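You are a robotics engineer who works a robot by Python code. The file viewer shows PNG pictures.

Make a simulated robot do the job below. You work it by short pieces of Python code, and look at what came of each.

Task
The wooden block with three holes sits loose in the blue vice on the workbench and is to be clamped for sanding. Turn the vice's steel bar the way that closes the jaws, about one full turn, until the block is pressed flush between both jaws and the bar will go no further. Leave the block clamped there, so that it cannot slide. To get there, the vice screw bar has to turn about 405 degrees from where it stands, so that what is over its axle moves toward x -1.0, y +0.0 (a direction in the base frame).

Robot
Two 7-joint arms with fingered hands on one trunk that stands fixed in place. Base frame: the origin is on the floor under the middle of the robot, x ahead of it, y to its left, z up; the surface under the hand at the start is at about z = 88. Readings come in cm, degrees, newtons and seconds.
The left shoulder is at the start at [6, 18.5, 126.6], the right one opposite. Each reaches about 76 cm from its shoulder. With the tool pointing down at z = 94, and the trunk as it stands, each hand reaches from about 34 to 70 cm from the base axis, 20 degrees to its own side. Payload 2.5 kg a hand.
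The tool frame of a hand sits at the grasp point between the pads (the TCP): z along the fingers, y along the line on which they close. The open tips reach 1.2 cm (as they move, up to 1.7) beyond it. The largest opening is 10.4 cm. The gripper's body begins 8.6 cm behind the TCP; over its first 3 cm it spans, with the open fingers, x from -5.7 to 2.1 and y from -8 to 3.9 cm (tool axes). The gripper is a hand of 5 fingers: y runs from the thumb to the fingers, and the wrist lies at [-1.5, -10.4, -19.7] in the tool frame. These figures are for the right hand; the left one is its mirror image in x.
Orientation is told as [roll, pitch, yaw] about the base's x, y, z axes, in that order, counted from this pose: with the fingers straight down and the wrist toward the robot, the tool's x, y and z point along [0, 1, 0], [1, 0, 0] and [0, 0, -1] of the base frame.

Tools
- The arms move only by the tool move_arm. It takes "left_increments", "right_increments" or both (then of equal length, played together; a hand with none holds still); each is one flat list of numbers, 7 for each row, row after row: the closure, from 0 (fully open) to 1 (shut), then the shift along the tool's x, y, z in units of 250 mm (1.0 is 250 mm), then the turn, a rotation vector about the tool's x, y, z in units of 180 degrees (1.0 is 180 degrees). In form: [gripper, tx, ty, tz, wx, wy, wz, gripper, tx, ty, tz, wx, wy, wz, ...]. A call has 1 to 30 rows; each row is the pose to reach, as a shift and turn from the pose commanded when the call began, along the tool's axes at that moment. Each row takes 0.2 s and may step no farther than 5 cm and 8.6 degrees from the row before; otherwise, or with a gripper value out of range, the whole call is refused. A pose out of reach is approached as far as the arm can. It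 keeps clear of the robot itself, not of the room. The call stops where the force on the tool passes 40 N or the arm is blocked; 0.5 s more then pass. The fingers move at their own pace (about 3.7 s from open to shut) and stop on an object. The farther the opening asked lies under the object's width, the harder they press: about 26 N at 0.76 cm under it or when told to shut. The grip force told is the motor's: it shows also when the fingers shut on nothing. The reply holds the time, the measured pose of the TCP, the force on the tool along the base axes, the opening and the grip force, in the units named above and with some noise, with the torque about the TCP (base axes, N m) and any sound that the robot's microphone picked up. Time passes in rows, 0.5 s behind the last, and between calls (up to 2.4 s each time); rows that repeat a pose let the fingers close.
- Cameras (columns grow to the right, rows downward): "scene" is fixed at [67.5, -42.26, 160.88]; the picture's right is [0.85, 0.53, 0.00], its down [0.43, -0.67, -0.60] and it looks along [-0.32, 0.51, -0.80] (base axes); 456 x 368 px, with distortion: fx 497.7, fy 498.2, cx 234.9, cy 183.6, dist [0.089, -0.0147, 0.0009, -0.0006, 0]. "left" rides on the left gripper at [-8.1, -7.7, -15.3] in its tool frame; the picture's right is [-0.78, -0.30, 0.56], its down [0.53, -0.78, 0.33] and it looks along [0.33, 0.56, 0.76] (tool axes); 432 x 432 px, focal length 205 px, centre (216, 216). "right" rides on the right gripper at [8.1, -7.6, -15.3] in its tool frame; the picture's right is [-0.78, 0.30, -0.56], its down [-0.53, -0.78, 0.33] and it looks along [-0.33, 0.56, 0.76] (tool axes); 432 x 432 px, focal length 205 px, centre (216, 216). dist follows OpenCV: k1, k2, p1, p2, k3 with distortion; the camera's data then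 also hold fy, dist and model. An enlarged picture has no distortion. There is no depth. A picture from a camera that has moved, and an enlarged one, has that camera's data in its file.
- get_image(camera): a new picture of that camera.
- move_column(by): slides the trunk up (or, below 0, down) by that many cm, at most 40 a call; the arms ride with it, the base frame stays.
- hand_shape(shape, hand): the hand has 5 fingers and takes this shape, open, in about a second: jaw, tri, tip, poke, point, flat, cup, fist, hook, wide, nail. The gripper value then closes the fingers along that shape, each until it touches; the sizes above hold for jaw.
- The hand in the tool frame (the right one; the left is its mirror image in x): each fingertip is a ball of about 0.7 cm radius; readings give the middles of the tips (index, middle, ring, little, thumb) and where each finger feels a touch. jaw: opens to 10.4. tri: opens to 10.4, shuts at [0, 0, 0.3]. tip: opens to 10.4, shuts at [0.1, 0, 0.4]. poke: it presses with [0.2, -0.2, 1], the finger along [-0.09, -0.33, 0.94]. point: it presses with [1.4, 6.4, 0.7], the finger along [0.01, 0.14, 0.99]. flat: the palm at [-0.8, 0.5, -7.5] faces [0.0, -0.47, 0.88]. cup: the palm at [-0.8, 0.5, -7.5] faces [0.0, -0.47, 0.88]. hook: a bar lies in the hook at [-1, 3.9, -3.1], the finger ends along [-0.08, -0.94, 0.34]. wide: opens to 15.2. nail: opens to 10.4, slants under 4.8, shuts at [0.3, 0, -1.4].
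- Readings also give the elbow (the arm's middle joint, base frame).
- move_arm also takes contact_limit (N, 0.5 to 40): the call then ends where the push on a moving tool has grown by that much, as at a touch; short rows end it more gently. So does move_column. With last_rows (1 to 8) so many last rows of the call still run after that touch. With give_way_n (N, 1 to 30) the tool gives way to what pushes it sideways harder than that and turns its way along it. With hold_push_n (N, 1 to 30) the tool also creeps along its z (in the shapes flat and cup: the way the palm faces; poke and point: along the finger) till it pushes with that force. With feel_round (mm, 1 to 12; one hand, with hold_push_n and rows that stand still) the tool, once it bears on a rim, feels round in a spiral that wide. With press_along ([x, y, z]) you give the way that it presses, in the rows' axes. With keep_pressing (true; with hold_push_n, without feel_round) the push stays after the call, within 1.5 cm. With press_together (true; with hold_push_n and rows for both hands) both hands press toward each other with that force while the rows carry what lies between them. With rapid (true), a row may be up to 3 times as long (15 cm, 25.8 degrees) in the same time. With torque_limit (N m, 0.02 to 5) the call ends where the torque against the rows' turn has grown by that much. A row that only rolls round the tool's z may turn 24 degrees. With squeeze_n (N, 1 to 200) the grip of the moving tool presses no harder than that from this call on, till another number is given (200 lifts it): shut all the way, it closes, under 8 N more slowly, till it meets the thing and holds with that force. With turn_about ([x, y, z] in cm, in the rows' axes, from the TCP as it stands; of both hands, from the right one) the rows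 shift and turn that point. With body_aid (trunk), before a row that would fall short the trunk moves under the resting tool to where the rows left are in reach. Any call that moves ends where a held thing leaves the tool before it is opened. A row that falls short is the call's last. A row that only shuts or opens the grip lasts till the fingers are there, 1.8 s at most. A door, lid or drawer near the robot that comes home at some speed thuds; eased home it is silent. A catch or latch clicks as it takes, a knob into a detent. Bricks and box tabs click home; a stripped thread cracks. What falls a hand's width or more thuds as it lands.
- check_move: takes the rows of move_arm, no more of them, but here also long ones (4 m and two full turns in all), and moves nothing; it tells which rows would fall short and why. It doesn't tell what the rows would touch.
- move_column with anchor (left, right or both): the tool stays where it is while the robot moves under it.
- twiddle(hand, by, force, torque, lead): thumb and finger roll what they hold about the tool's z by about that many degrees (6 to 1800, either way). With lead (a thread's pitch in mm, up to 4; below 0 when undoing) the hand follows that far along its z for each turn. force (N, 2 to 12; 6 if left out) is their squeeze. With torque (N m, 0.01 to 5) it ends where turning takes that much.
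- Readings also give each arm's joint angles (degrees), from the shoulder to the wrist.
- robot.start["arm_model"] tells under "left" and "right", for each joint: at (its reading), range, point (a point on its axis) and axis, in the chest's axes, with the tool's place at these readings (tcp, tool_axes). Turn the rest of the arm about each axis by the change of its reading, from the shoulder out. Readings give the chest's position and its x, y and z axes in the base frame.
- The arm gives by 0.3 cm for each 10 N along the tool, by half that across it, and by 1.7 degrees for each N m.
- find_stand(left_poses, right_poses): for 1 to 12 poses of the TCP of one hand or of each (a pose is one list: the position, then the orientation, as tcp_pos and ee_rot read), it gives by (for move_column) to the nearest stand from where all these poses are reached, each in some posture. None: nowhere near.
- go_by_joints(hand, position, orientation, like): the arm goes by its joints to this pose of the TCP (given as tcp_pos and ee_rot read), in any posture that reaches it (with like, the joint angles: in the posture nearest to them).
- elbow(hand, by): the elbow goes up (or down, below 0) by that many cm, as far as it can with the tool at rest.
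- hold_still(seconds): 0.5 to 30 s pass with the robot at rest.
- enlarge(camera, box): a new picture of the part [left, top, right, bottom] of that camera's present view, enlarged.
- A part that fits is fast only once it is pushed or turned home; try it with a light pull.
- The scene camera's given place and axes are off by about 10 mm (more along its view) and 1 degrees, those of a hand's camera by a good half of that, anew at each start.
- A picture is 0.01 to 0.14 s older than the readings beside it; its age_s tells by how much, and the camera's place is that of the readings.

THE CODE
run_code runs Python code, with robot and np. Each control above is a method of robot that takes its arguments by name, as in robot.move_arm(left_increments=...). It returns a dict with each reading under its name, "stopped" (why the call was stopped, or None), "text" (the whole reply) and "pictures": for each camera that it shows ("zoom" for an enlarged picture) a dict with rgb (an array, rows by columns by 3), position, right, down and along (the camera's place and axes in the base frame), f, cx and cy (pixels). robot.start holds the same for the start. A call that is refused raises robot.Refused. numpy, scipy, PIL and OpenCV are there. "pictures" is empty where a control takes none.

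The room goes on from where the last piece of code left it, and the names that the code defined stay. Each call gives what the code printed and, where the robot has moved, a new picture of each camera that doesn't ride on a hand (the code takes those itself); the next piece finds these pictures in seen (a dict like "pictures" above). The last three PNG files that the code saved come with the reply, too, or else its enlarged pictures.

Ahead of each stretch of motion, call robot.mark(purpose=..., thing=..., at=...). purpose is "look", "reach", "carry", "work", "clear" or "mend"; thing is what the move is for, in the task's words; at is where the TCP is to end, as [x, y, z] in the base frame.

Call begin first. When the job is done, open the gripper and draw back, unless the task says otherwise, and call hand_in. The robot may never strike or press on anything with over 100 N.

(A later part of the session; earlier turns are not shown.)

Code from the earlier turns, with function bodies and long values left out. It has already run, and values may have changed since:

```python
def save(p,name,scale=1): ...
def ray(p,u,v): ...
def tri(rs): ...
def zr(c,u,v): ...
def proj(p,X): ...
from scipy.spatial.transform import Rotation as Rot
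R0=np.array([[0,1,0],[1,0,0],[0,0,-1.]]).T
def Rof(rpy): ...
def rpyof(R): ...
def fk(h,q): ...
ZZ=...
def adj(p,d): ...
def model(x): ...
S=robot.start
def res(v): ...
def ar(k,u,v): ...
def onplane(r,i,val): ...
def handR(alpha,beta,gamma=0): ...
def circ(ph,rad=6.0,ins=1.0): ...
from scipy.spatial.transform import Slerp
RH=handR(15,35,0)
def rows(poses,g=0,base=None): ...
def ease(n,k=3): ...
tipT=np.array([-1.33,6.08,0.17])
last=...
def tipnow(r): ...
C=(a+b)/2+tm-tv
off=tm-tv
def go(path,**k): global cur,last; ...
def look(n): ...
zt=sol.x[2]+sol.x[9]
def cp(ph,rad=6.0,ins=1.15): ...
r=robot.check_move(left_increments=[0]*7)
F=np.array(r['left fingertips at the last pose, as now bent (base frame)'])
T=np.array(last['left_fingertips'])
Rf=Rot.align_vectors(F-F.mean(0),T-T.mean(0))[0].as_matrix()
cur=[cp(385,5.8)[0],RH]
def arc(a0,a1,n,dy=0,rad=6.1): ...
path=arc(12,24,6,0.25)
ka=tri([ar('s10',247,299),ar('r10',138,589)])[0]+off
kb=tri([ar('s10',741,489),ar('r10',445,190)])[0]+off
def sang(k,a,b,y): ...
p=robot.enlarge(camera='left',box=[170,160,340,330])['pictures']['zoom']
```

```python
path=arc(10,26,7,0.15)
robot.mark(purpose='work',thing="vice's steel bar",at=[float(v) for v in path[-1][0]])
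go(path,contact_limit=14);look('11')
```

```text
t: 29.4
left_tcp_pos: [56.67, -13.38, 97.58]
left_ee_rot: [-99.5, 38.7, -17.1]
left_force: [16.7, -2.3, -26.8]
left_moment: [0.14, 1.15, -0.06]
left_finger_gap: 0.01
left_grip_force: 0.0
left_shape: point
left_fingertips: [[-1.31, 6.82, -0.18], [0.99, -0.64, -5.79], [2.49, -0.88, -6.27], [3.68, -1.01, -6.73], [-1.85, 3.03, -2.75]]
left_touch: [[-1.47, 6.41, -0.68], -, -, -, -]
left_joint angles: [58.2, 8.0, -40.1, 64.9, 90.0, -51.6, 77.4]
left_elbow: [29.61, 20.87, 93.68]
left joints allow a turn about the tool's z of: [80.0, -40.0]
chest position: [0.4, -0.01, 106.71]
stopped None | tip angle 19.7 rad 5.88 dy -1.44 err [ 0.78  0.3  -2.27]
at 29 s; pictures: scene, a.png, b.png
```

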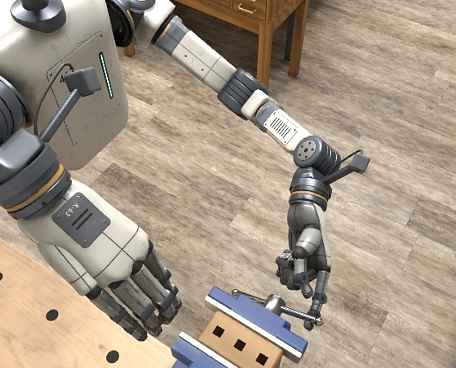

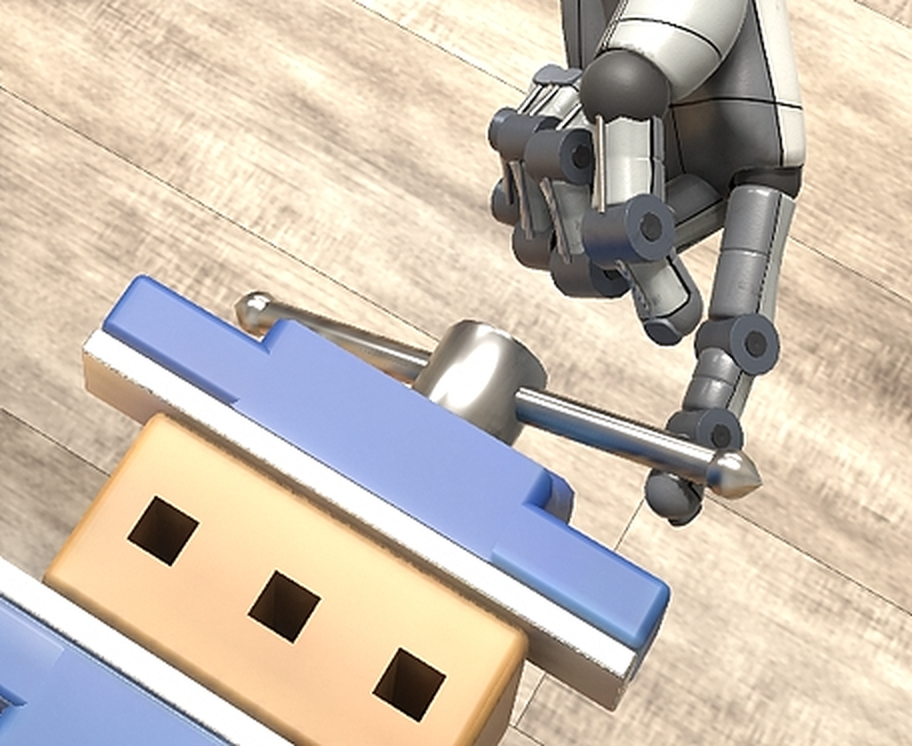

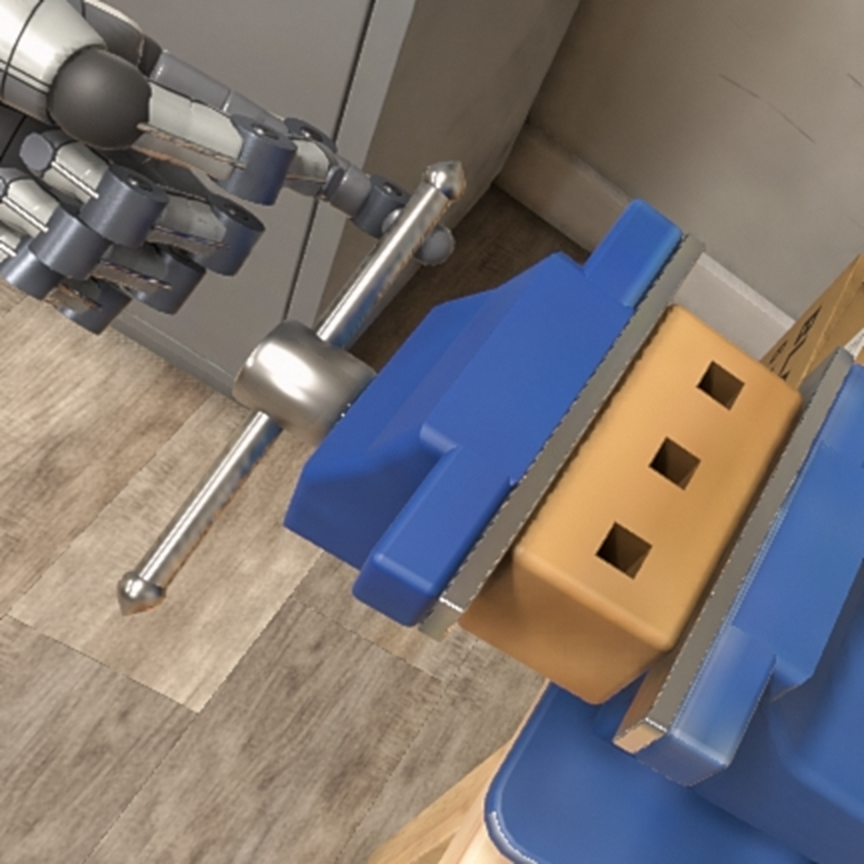

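```python
print(sang('s11',(256,314),(733,474),-13.79))
last=robot.hold_still(seconds=2);print(last['t'],last['left_force'],last['left_tcp_pos'],last['left_fingertips'][0],last['left_touch'])
look('12')
```

```text
(np.float64(26.3), np.float64(15.09))
31.4 [15.0, -2.6, -27.1] [56.56, -13.35, 97.68] [-1.53, 6.77, -0.28] [[-1.57, 6.44, -0.74], None, None, None, None]
at 31 s; pictures: scene, a.png, b.png
```

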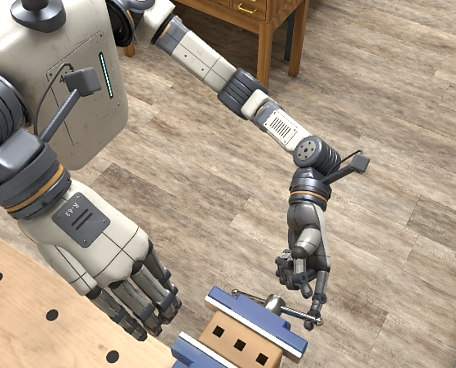

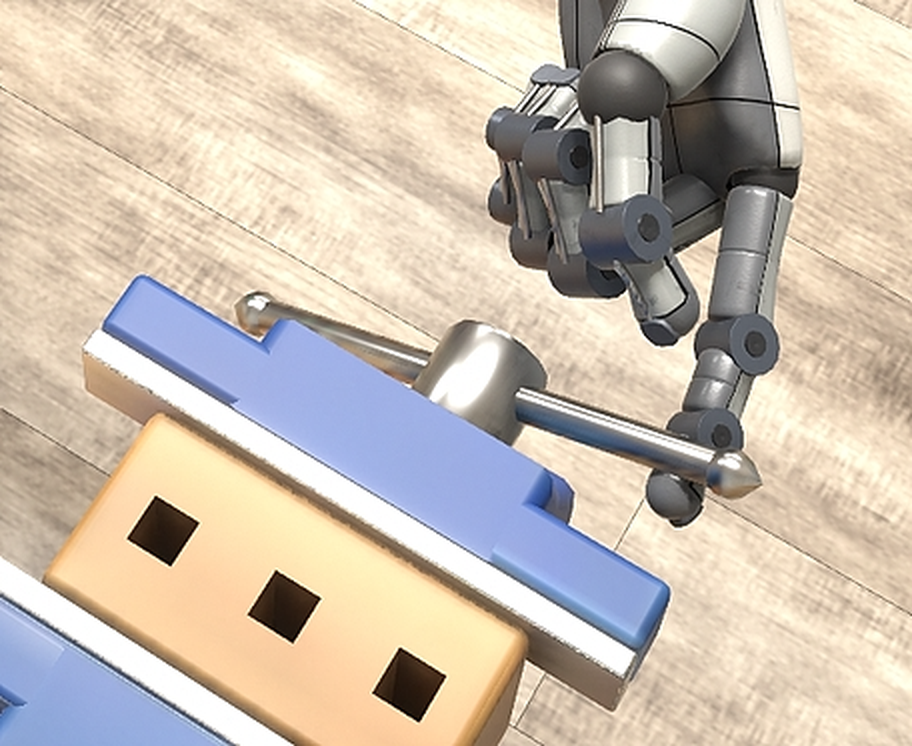

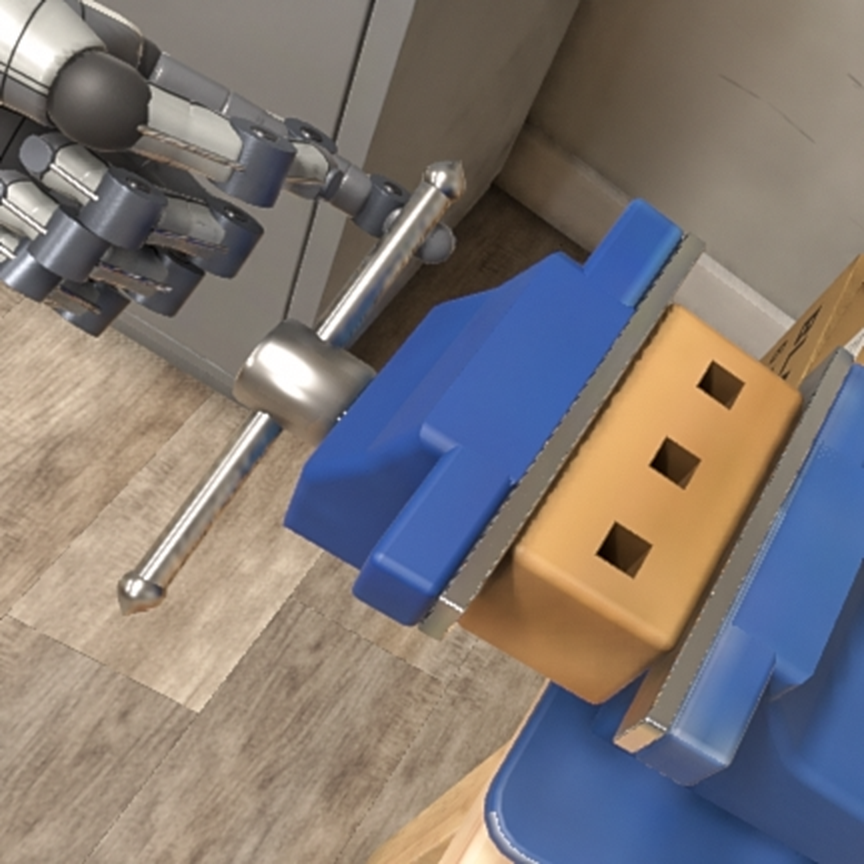

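```python
path=arc(19,27.5,4,0.05)
robot.mark(purpose='work',thing="vice's steel bar",at=[float(v) for v in path[-1][0]])
go(path,contact_limit=7)
ZZ['s13']=robot.enlarge(camera='scene',box=[190,240,350,368])['pictures']['zoom'];save(ZZ['s13'],'c.png',2)
if last['stopped'] is None:
    end=cp(8,5.9,1.1)[0]
    robot.mark(purpose='clear',thing="vice's steel bar",at=[float(v) for v in end])
    go([(cur[0]+(end-cur[0])*s,RH) for s in ease(8,2)])
    look('14')
```

```text
t: 32.7
left_tcp_pos: [56.19, -13.31, 98.05]
left_ee_rot: [-99.5, 39.5, -17.3]
left_force: [16.8, -3.5, -31.3]
left_moment: [0.1, 1.39, -0.13]
left_finger_gap: 0.01
left_grip_force: 0.1
left_shape: point
left_fingertips: [[-1.38, 7.24, -0.37], [0.99, -0.64, -5.79], [2.49, -0.88, -6.27], [3.68, -1.01, -6.73], [-1.85, 3.03, -2.75]]
left_touch: [[-1.62, 6.8, -0.8], -, -, -, -]
left_joint angles: [58.5, 8.6, -40.4, 66.5, 89.4, -52.1, 80.0]
left_elbow: [29.82, 21.18, 93.99]
left joints allow a turn about the tool's z of: [80.0, -50.0]
chest position: [0.45, -0.03, 106.71]
stopped None | tip angle 21.5 rad 5.8 dy -1.29 err [ 0.65  0.42 -2.63]
t: 34.8
left_tcp_pos: [57.29, -12.72, 95.19]
left_ee_rot: [-100.0, 35.5, -18.1]
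left_force: [4.6, -1.1, -3.7]
left_moment: [0.06, 0.15, 0.01]
left_finger_gap: 9.57
left_grip_force: 0.1
left_shape: point
left_fingertips: [[-1.57, 4.43, 0.41], [0.99, -0.64, -5.79], [2.49, -0.88, -6.27], [3.68, -1.01, -6.73], [-1.85, 3.03, -2.75]]
left_touch: [[-1.73, 4.03, 0.55], -, -, -, -]
left_joint angles: [55.7, 5.9, -37.0, 58.2, 93.9, -51.5, 64.5]
left_elbow: [29.0, 20.01, 92.86]
left joints allow a turn about the tool's z of: [60.0, -40.0]
chest position: [0.11, -0.13, 106.61]
stopped None | tip angle 19.8 rad 4.76 dy -0.9 err [-0.11  0.02 -0.2 ]
at 35 s; pictures: scene, c.png, a.png, b.png
```

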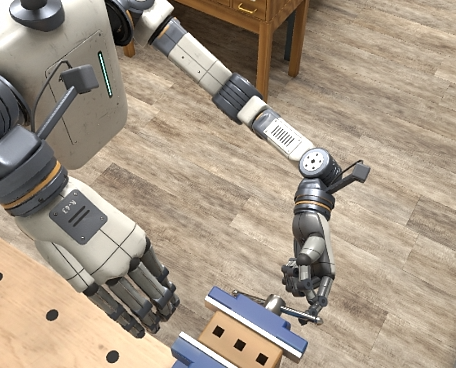

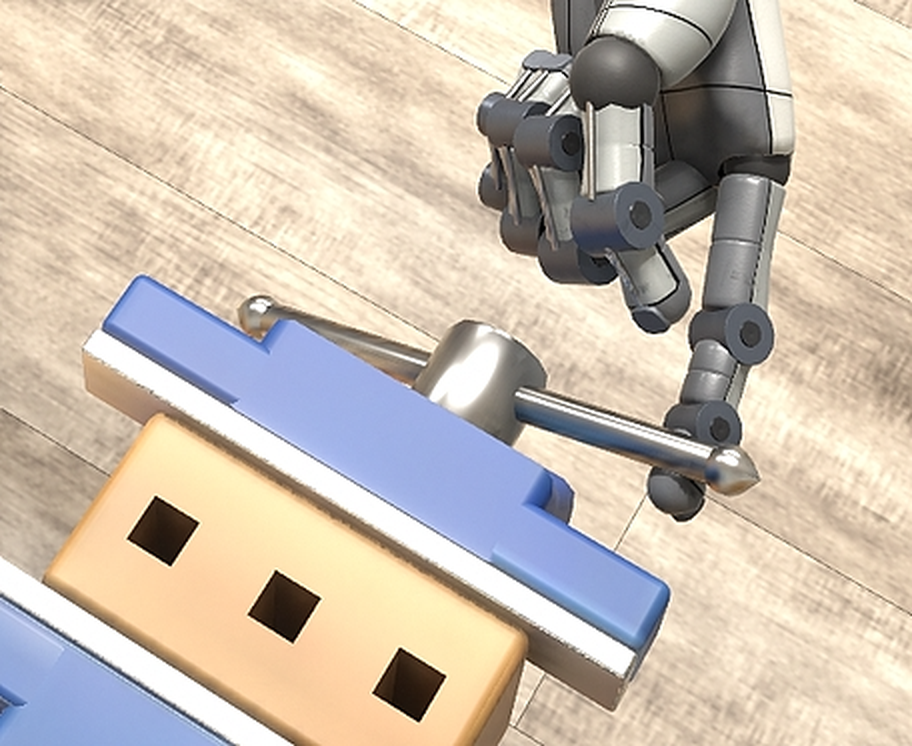

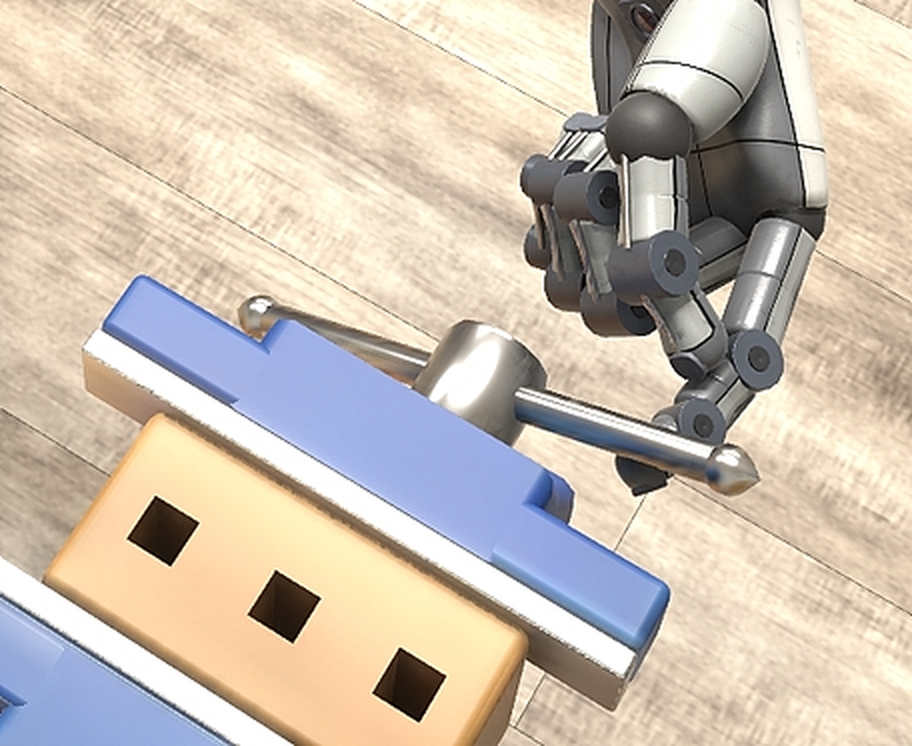

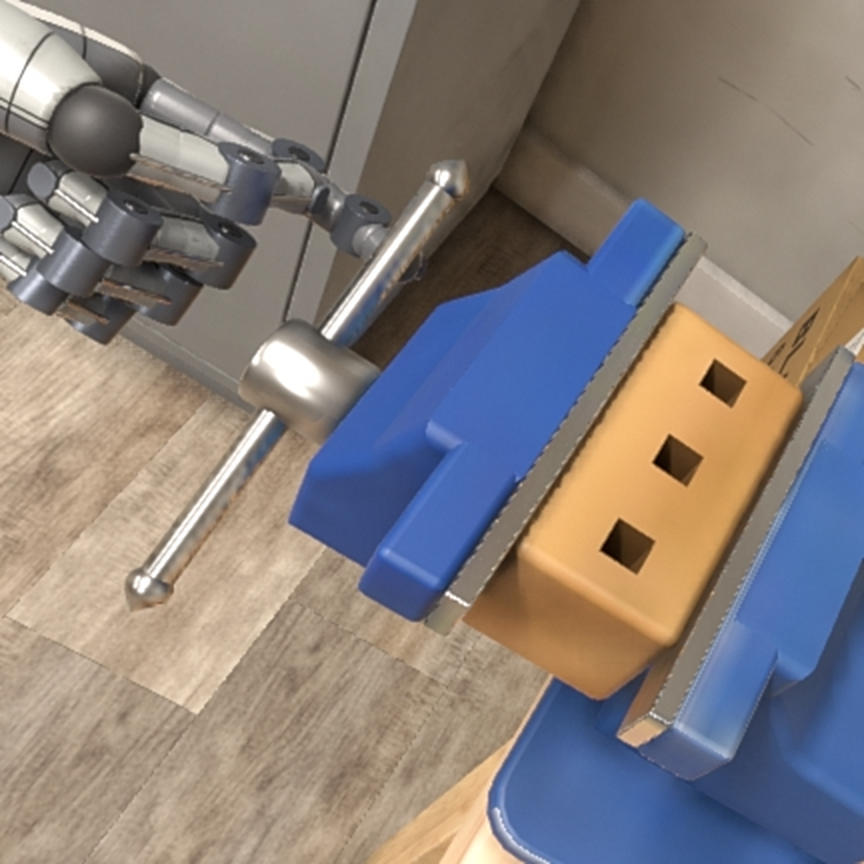

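```python
print(sang('s14',(259,318),(731,470),-13.79))
p0=np.array(S['left_tcp_pos'])
for n,a_,b_ in[('thumb tip',(133,347),(492,680)),('thumb IP disc',(152,299),(481,655)),('index tip',(630,570),(418,423)),('index DIP disc',(605,524),(413,411)),('index PIP disc',(591,424),(390,404))]:
    X,e=tri([ar('s3',*a_),ar('l0',*b_)]);print(n,R0.T@(X-p0),e)
C2=C+[0,-0.62,0.1];pivT=np.array([-0.45,0.3,-1.7])
def tw(ang,out=0,shift=(0,0,0)):
    R=handR(0,-ang,9);return (C2+[0,out,0]+np.array(shift)-R@pivT,R)
endp=tw(4,5.6)
sl=Slerp([0,1],Rot.from_matrix([RH,endp[1]]))
t0=cur[0]+RH@tipT;t1=endp[0]+endp[1]@tipT;print(t0-C2,t1-C2)
back=[]
for sy,sr in zip([.08,.22,.42,.62,.78,.9,.96,1,1],[0,.03,.1,.24,.42,.6,.78,.92,1]):
    R=sl(sr).as_matrix();t=t0+(t1-t0)*np.array([sr,sy,sr])+np.array([.3,0,-.7])*np.sin(np.pi*min(1,sy*1.0))**.5
    back.append((t-R@tipT,R))
print(robot.check_move(left_increments=rows(back+[tw(4,3),tw(4,0)]+[tw(x) for x in range(10,56,5)]))['text'])
print([np.degrees(Rot.from_matrix(back[i][1].T@back[i+1][1]).magnitude()).round(1) for i in range(8)])
```

```text
(np.float64(27.6), np.float64(15.07))
thumb tip [ 0.33 -6.19  0.61] [0.11, 0.11]
thumb IP disc [-0.79 -5.53 -1.75] [0.12, 0.12]
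index tip [-0.58  5.74  0.36] [0.03, 0.03]
index DIP disc [-1.39  5.14 -1.3 ] [0.09, 0.09]
index PIP disc [-1.54  4.29 -3.59] [0.06, 0.06]
[ 5.84 -0.5   0.72] [5.73 3.62 0.98]
every row is in reach
left fingertips at the last pose, as now bent (base frame): [[58.7, -16.2, 95.9], [56.9, -9.7, 91.0], [57.9, -9.0, 90.0], [58.8, -8.3, 89.3], [57.3, -13.2, 95.4]]
[np.float64(1.3), np.float64(3.1), np.float64(6.1), np.float64(7.9), np.float64(7.9), np.float64(7.9), np.float64(6.1), np.float64(3.5)]
at 35 s; pictures: scene
```

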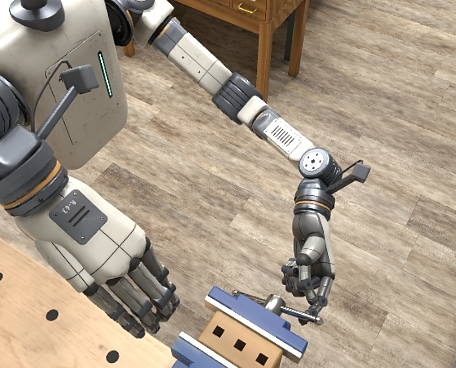

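```python
pivT=np.array([-0.17,-0.3,-1.7])
def tw(ang,out=0,shift=(0,0,0)):
    R=handR(0,-ang,9);return (C2-out*R[:,2]+np.array(shift)-R@pivT,R)
endp=tw(1,5.6)
sl=Slerp([0,1],Rot.from_matrix([RH,endp[1]]))
t0=cur[0]+RH@tipT;t1=endp[0]+endp[1]@tipT
back=[]
for sy,sr in zip([.08,.22,.42,.62,.78,.9,.96,1,1],[0,.03,.1,.24,.42,.6,.78,.92,1]):
    R=sl(sr).as_matrix();t=t0+(t1-t0)*np.array([sr,sy,sr])+np.array([.3,0,-.7])*abs(np.sin(np.pi*sy))**.7
    back.append((t-R@tipT,R))
robot.mark(purpose='reach',thing="vice's steel bar",at=[float(v) for v in tw(1)[0]])
go(back)
if last['stopped'] is None:
    last=robot.hand_shape(shape='jaw',hand='left');print(last['left_fingertips'],last['left_force'])
look('15')
ZZ['l15']=robot.get_image(camera='left')['pictures']['left'];save(ZZ['l15'],'c.png',2)
```

```text
t: 37.1
left_tcp_pos: [57.11, -10.19, 92.87]
left_ee_rot: [-80.2, 0.1, -0.1]
left_force: [-0.1, -0.8, -0.3]
left_moment: [-0.04, 0.01, 0.04]
left_finger_gap: 0.0
left_grip_force: 0.0
left_shape: point
left_fingertips: [[-1.43, 6.22, 0.01], [0.99, -0.64, -5.79], [2.49, -0.88, -6.27], [3.68, -1.01, -6.73], [-1.85, 3.03, -2.75]]
left_joint angles: [44.9, 14.8, -41.6, 79.4, 72.3, -28.2, 51.9]
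left_elbow: [25.89, 24.09, 88.97]
left joints allow a turn about the tool's z of: [0.0, -100.0]
chest position: [0.02, 0.06, 106.69]
stopped None | tip angle 17.3 rad 6.54 dy 2.9 err [-0.27 -0.09  0.  ]
[[-0.59, 5.79, 0.28], [1.12, 5.51, 0.49], [2.71, 5.01, 0.15], [4.32, 4.75, -1.42], [-0.21, -5.43, 0.33]] [0.2, -0.2, 0.2]
at 38 s; pictures: scene, a.png, b.png, c.png
```

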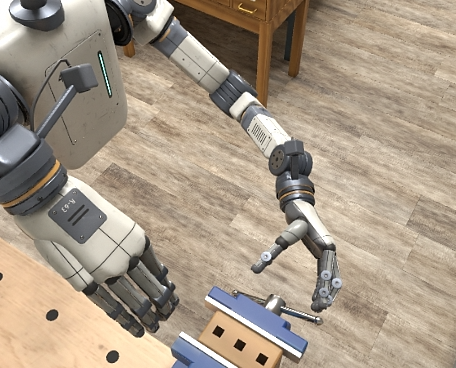

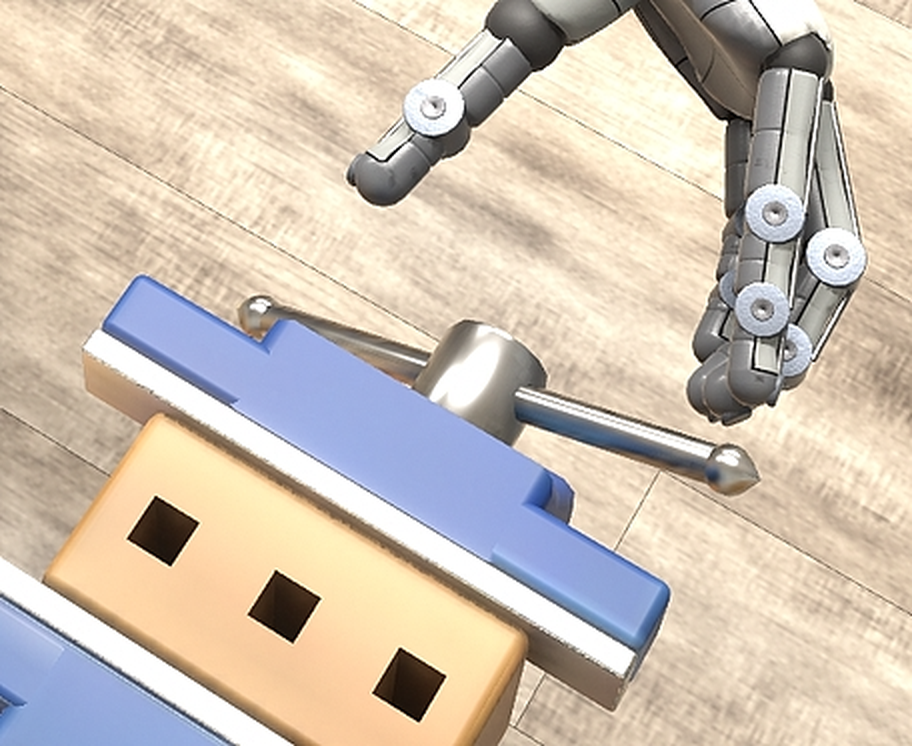

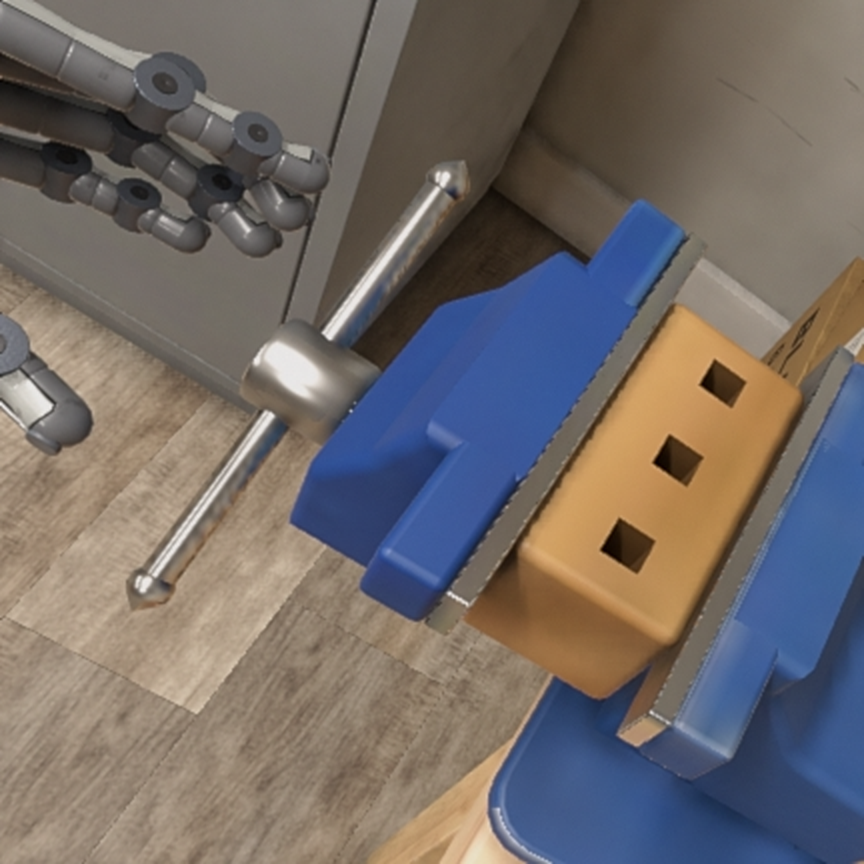

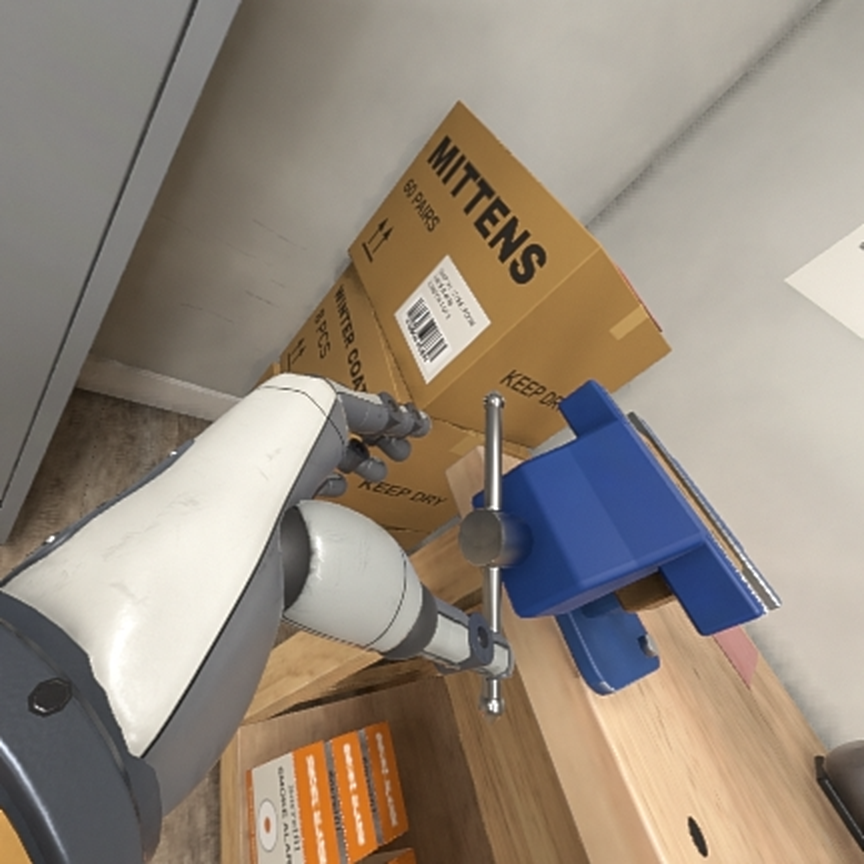

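```python
for n,a_,b_ in[('thumb tip',(381,179),(64,419)),('index tip',(755,380),(307,171))]:
    X,e=tri([ar('s15',*a_),ar('r15',*b_)]);print(n,X+off-C2,e)
print(np.array(last['left_tcp_pos'])+np.array(last['left_fingertips'])@Rof(last['left_ee_rot']).T-C2)
ins=[tw(1,o) for o in(5,4,2.9,1.8,.9)]+[tw(2.5,.3),tw(6,0)]
twist=[tw(x) for x in np.arange(9,50,2.5)]
print(robot.check_move(left_increments=rows(ins+twist))['text'])
```

```text
thumb tip [-5.08  3.51  0.45] [0.09, 0.09]
index tip [5.99 3.59 0.62] [0.08, 0.08]
[[ 5.81  3.38  0.97]
 [ 5.52  3.46 -0.75]
 [ 5.01  4.07 -2.26]
 [ 4.75  5.89 -3.58]
 [-5.41  3.42  0.64]]
every row is in reach
left fingertips at the last pose, as now bent (base frame): [[60.9, -16.0, 96.8], [61.9, -15.9, 95.4], [62.7, -15.4, 94.0], [63.5, -13.5, 92.9], [53.6, -15.9, 88.2]]
at 38 s; pictures: scene
```

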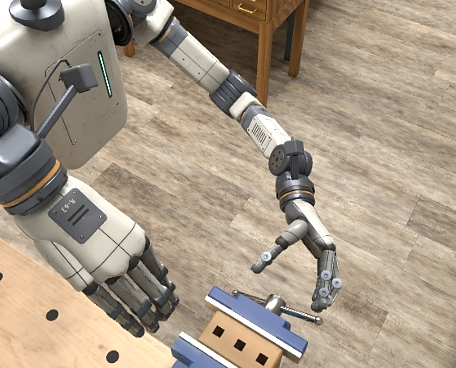

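```python
def axle_torque():
    return (np.array(last['left_moment'])+np.cross((np.array(last['left_tcp_pos'])-C2)/100,last['left_force']))[1].round(2)
robot.mark(purpose='work',thing="vice's steel bar",at=[float(v) for v in tw(26)[0]])
go(ins+[tw(x) for x in(9.5,12.5,15,17.5,20,22,24,26)],torque_limit=3.0)
print('torque',axle_torque());look('16')
ZZ['l16']=robot.enlarge(camera='left',box=[130,165,340,375])['pictures']['zoom'];save(ZZ['l16'],'c.png',2)
```

```text
t: 41.5
left_tcp_pos: [57.49, -15.5, 91.91]
left_ee_rot: [-81.0, -21.3, -0.3]
left_force: [-3.7, 2.9, 4.5]
left_moment: [0.12, 1.85, -0.16]
left_finger_gap: 10.35
left_grip_force: 0.1
left_shape: jaw
left_fingertips: [[-0.08, 5.76, 0.18], [1.09, 5.88, 0.39], [2.68, 6.03, 0.0], [4.31, 5.44, -1.84], [-1.27, -6.17, 0.19]]
left_touch: [[-0.86, 5.06, -1.44], -, -, -, [-0.66, -5.59, -1.27]]
left_joint angles: [40.7, 0.1, -35.2, 64.7, 105.0, -21.0, -12.1]
left_elbow: [24.99, 17.31, 87.04]
left joints allow a turn about the tool's z of: [0.0, 0.0]
chest position: [-0.02, 0.09, 106.71]
stopped None | tip angle 16.8 rad 6.0 dy -2.36 err [-0.06  0.13 -0.25]
torque 1.85
at 42 s; pictures: scene, a.png, b.png, c.png
```

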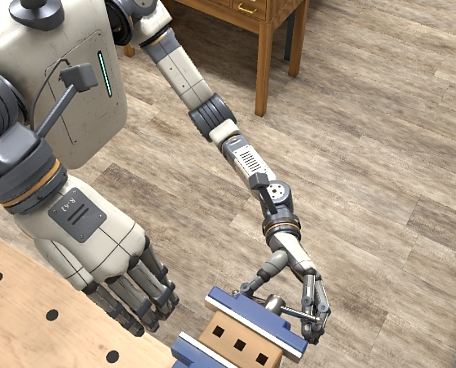

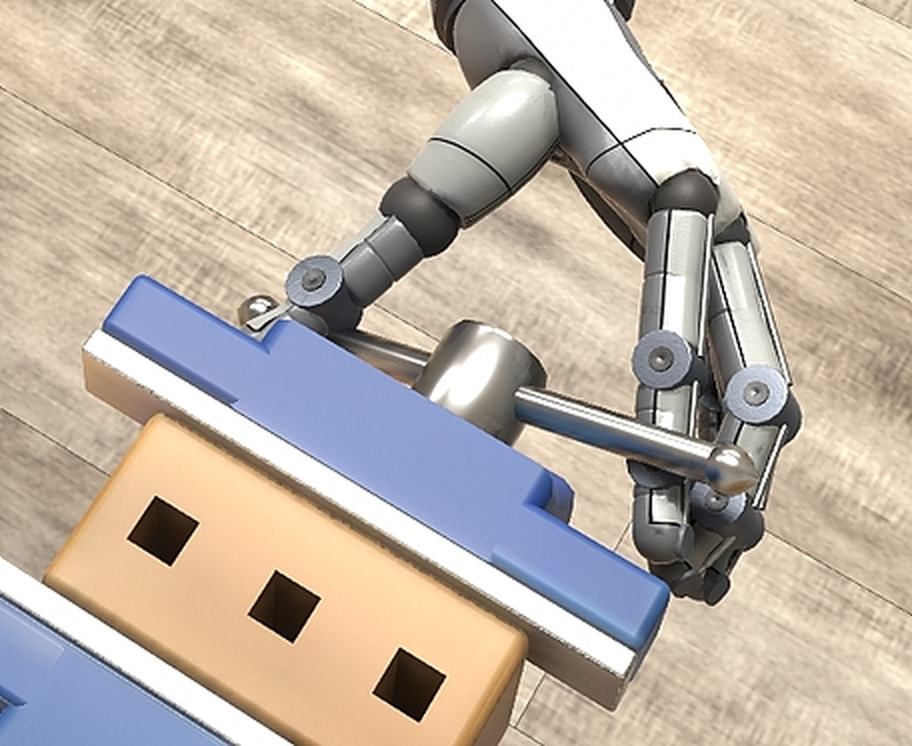

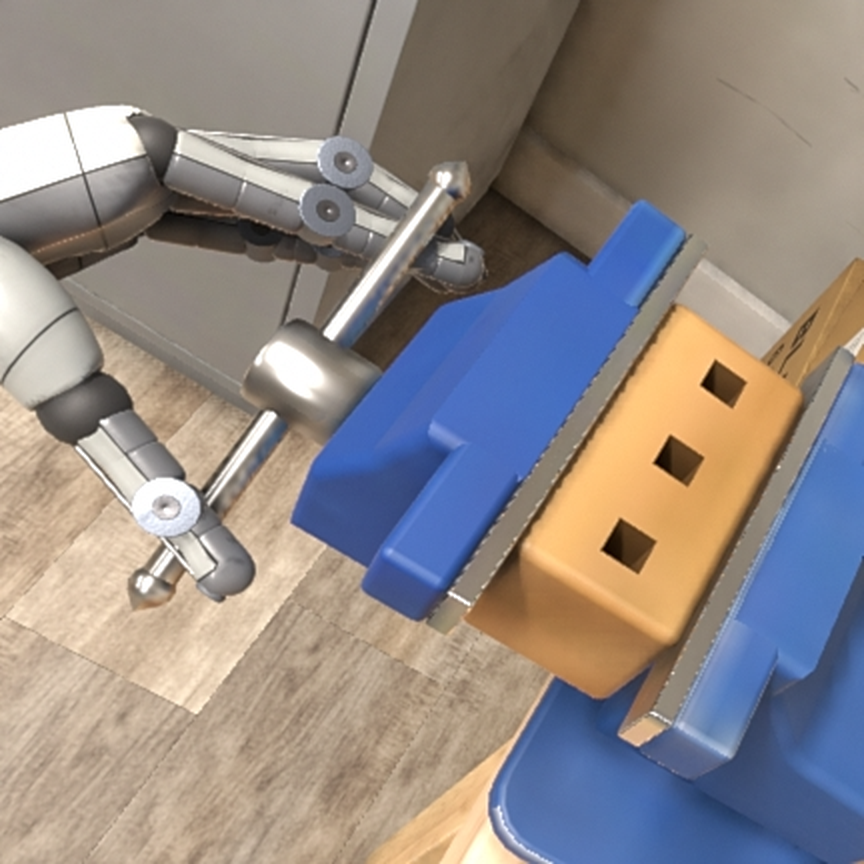

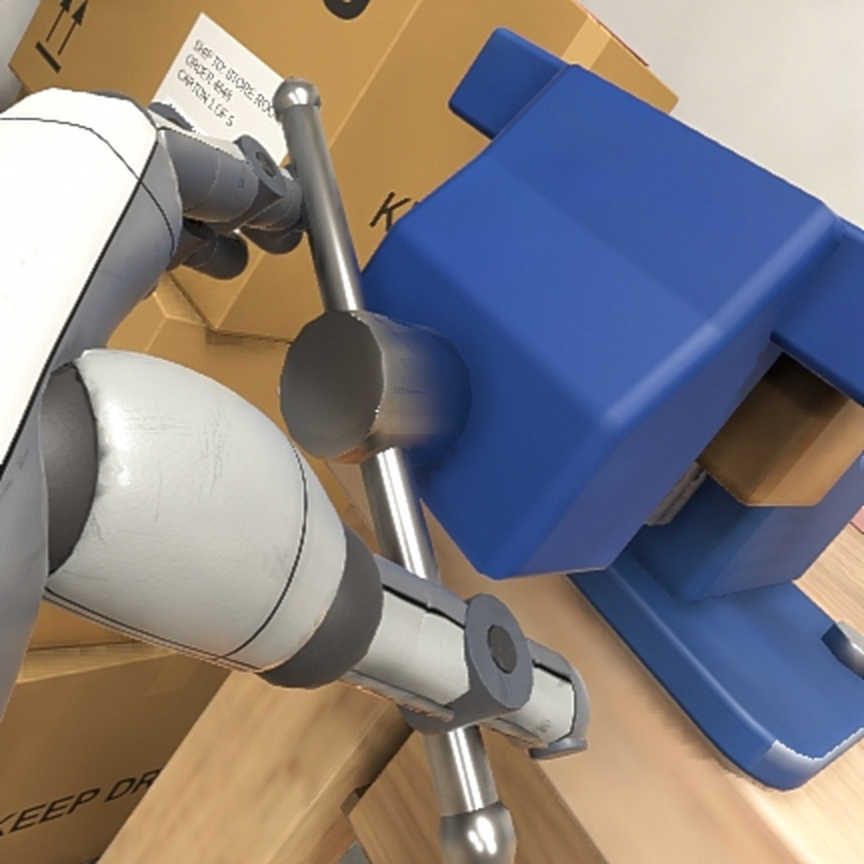

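```python
def sh(x):
    a=np.radians(x);return 0.6*min(1,(x-26)/14)*np.array([-np.sin(a),0,np.cos(a)])
path=[tw(x,0,sh(x)) for x in np.arange(28,45,2)]
ck=robot.check_move(left_increments=rows(path+[tw(x,0,sh(x)) for x in np.arange(46,61,2)]))['text'];print(ck)
if robot.check_move(left_increments=rows(path))['text'].startswith('every'):
    robot.mark(purpose='work',thing="vice's steel bar",at=[float(v) for v in path[-1][0]])
    go(path,torque_limit=2.0)
    print('torque',axle_torque());look('17')
    ZZ['l17']=robot.enlarge(camera='left',box=[130,165,340,375])['pictures']['zoom'];save(ZZ['l17'],'c.png',2)
```

```text
every row is in reach
left fingertips at the last pose, as now bent (base frame): [[59.8, -15.9, 97.5], [60.9, -15.9, 97.0], [62.3, -15.2, 96.3], [63.1, -13.2, 95.2], [52.6, -15.9, 87.9]]
t: 44.9
left_tcp_pos: [57.65, -15.1, 91.45]
left_ee_rot: [-81.0, -26.3, 1.6]
left_force: [-5.0, 1.9, 5.8]
left_moment: [-0.12, 3.17, 0.28]
left_finger_gap: 10.33
left_grip_force: 0.0
left_shape: jaw
left_fingertips: [[-0.54, 5.93, 0.26], [1.19, 5.89, 0.36], [2.68, 6.03, 0.0], [4.34, 5.6, -1.78], [-1.74, -6.09, 0.08]]
left_touch: [[-1.16, 5.06, -1.36], -, -, -, [-1.23, -5.64, -1.27]]
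left_joint angles: [40.5, 0.5, -36.9, 63.1, 121.1, -19.0, -31.5]
left_elbow: [24.77, 17.65, 87.15]
left joints allow a turn about the tool's z of: [30.0, 0.0]
chest position: [-0.01, 0.09, 106.69]
stopped in row 7 (left hand): the torque grew by the amount asked; the commanded pose is now the measured one
stopped stopped in row 7 (left hand): the torque grew by the amount asked; the commanded pose is now the measured one | tip angle 21.2 rad 6.08 dy -1.94 err [ 0.46  0.53 -1.3 ]
torque 3.19
at 45 s; pictures: scene, a.png, b.png, c.png
```

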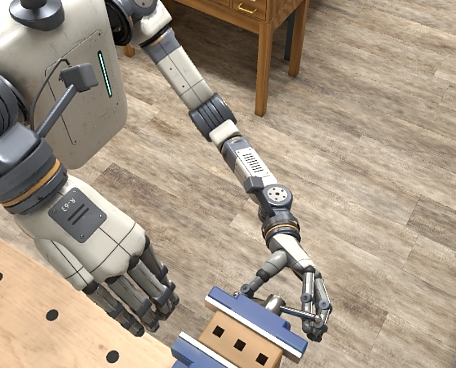

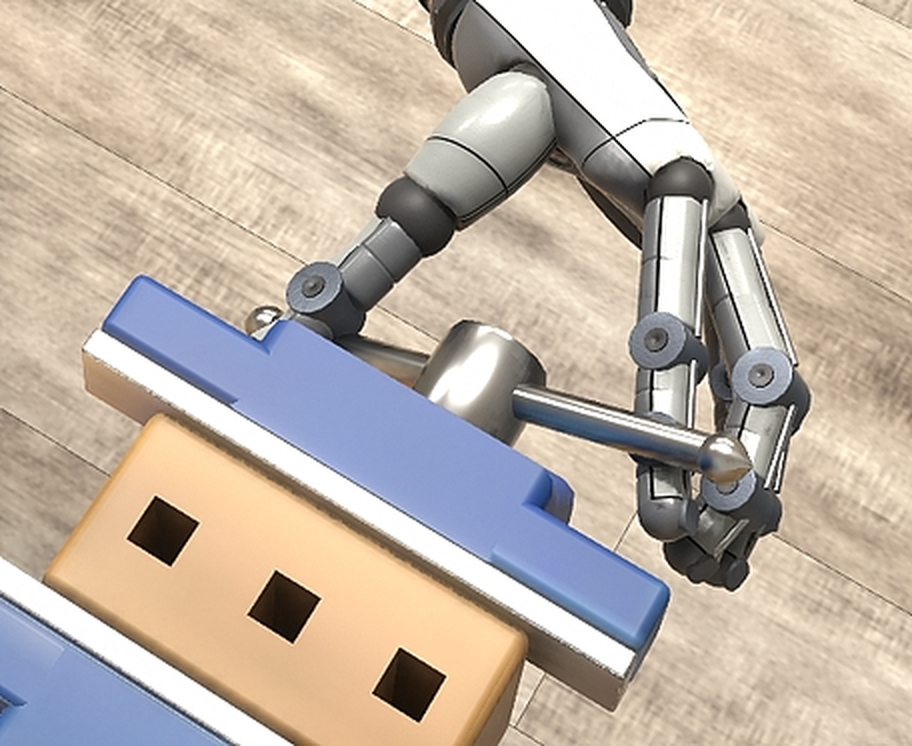

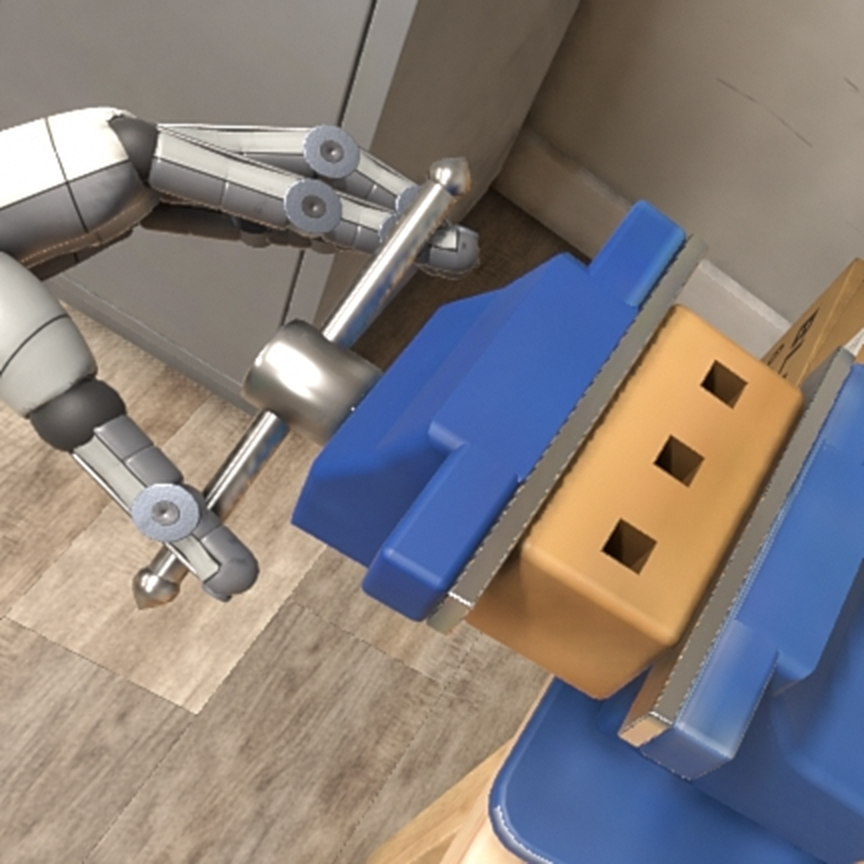

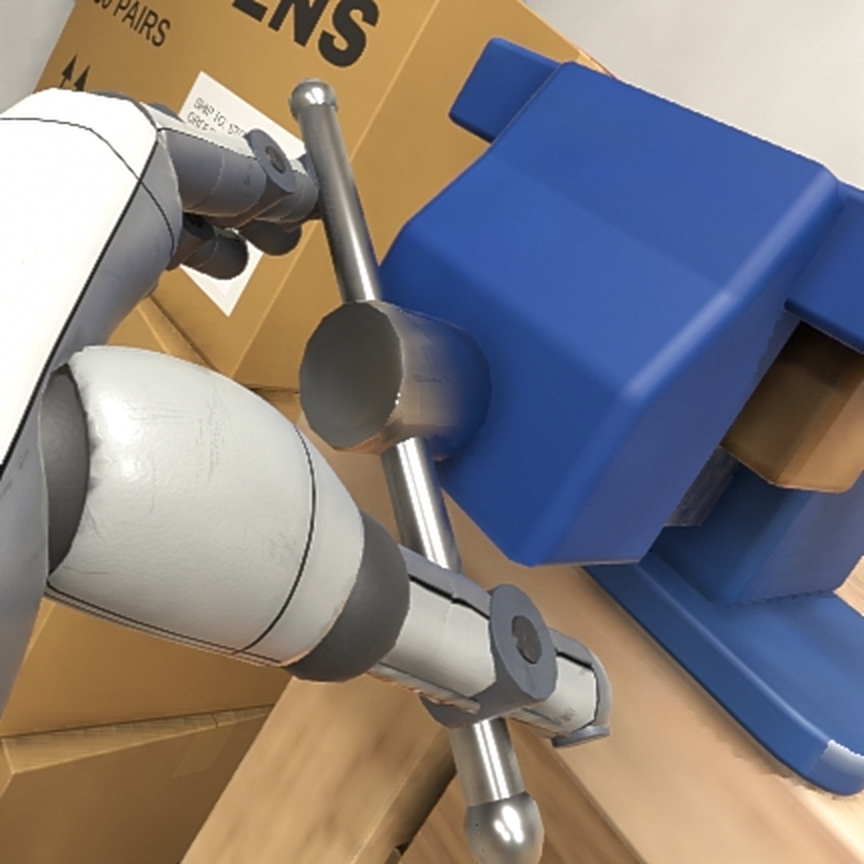

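```python
print(sang('s17',(267,328),(723,459),-13.8))
r=robot.check_move(left_increments=[0]*7)
F=np.array(r['left fingertips at the last pose, as now bent (base frame)']);T=np.array(last['left_fingertips'])
Rf=Rot.align_vectors(F-F.mean(0),T-T.mean(0))[0].as_matrix();pf=F.mean(0)-Rf@T.mean(0);print('cmd',pf,rpyof(Rf))
cur=[pf,Rf];a0=-rpyof(Rf)[1]
path=[tw(a0+(7-a0)*s,o) for s,o in[(.12,.3),(.3,.3),(.52,.3),(.74,.4),(.9,.9),(1,2),(1,3.8),(1,6.2),(1,9),(1,11.8),(1,13.9),(1,15)]]
ck=robot.check_move(left_increments=rows(path))['text'];print(ck)
if ck.startswith('every'):
    robot.mark(purpose='clear',thing="vice's steel bar",at=[float(v) for v in path[-1][0]])
    go(path);look('18')
```

```text
(np.float64(30.8), np.float64(14.93))
cmd [ 57.54 -15.28  91.78] [-79.63 -30.98   0.18]
every row is in reach
left fingertips at the last pose, as now bent (base frame): [[63.0, -1.2, 95.4], [63.2, -1.0, 93.7], [63.5, -0.4, 92.3], [63.2, 1.6, 90.9], [50.9, -1.1, 95.1]]
t: 47.7
left_tcp_pos: [57.08, -0.77, 94.35]
left_ee_rot: [-81.7, -7.2, 0.1]
left_force: [0.0, 0.2, 0.0]
left_moment: [-0.03, 0.02, 0.01]
left_finger_gap: 10.36
left_grip_force: 0.1
left_shape: jaw
left_fingertips: [[-0.54, 5.93, 0.26], [1.07, 5.95, 0.35], [2.68, 6.03, 0.0], [4.34, 5.6, -1.78], [0.0, -6.06, 0.24]]
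left_joint angles: [53.3, 36.7, -58.4, 83.0, 130.7, -15.8, 9.3]
left_elbow: [24.95, 33.33, 93.81]
left joints allow a turn about the tool's z of: [60.0, -110.0]
chest position: [-0.01, -0.02, 106.5]
stopped None | tip angle 29.4 rad 6.67 dy 12.26 err [-0.08  0.05 -0.  ]
at 48 s; pictures: scene, a.png, b.png
```

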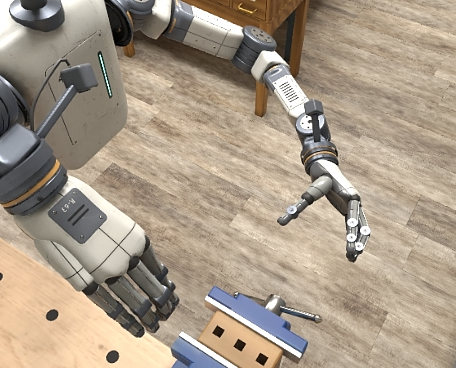

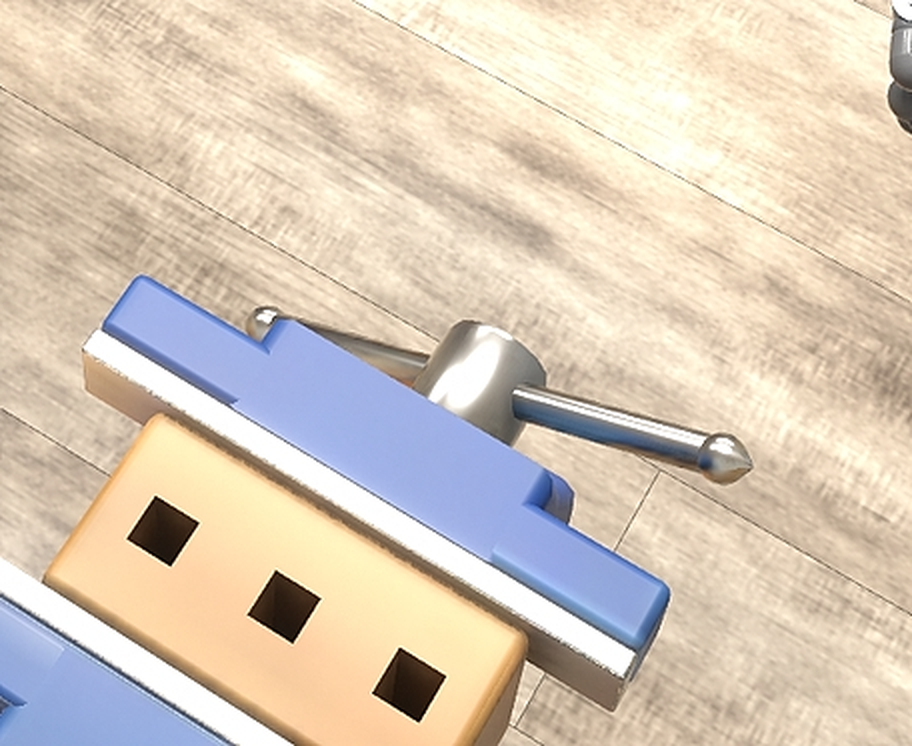

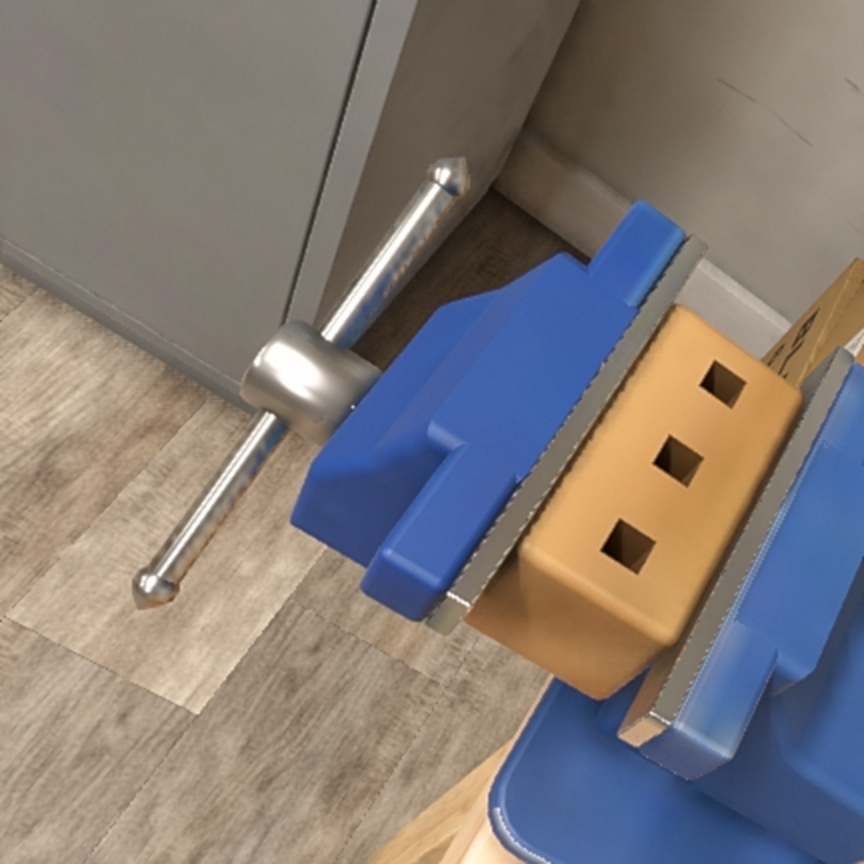

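Request:
hand_in()

```text
Handed in.
```

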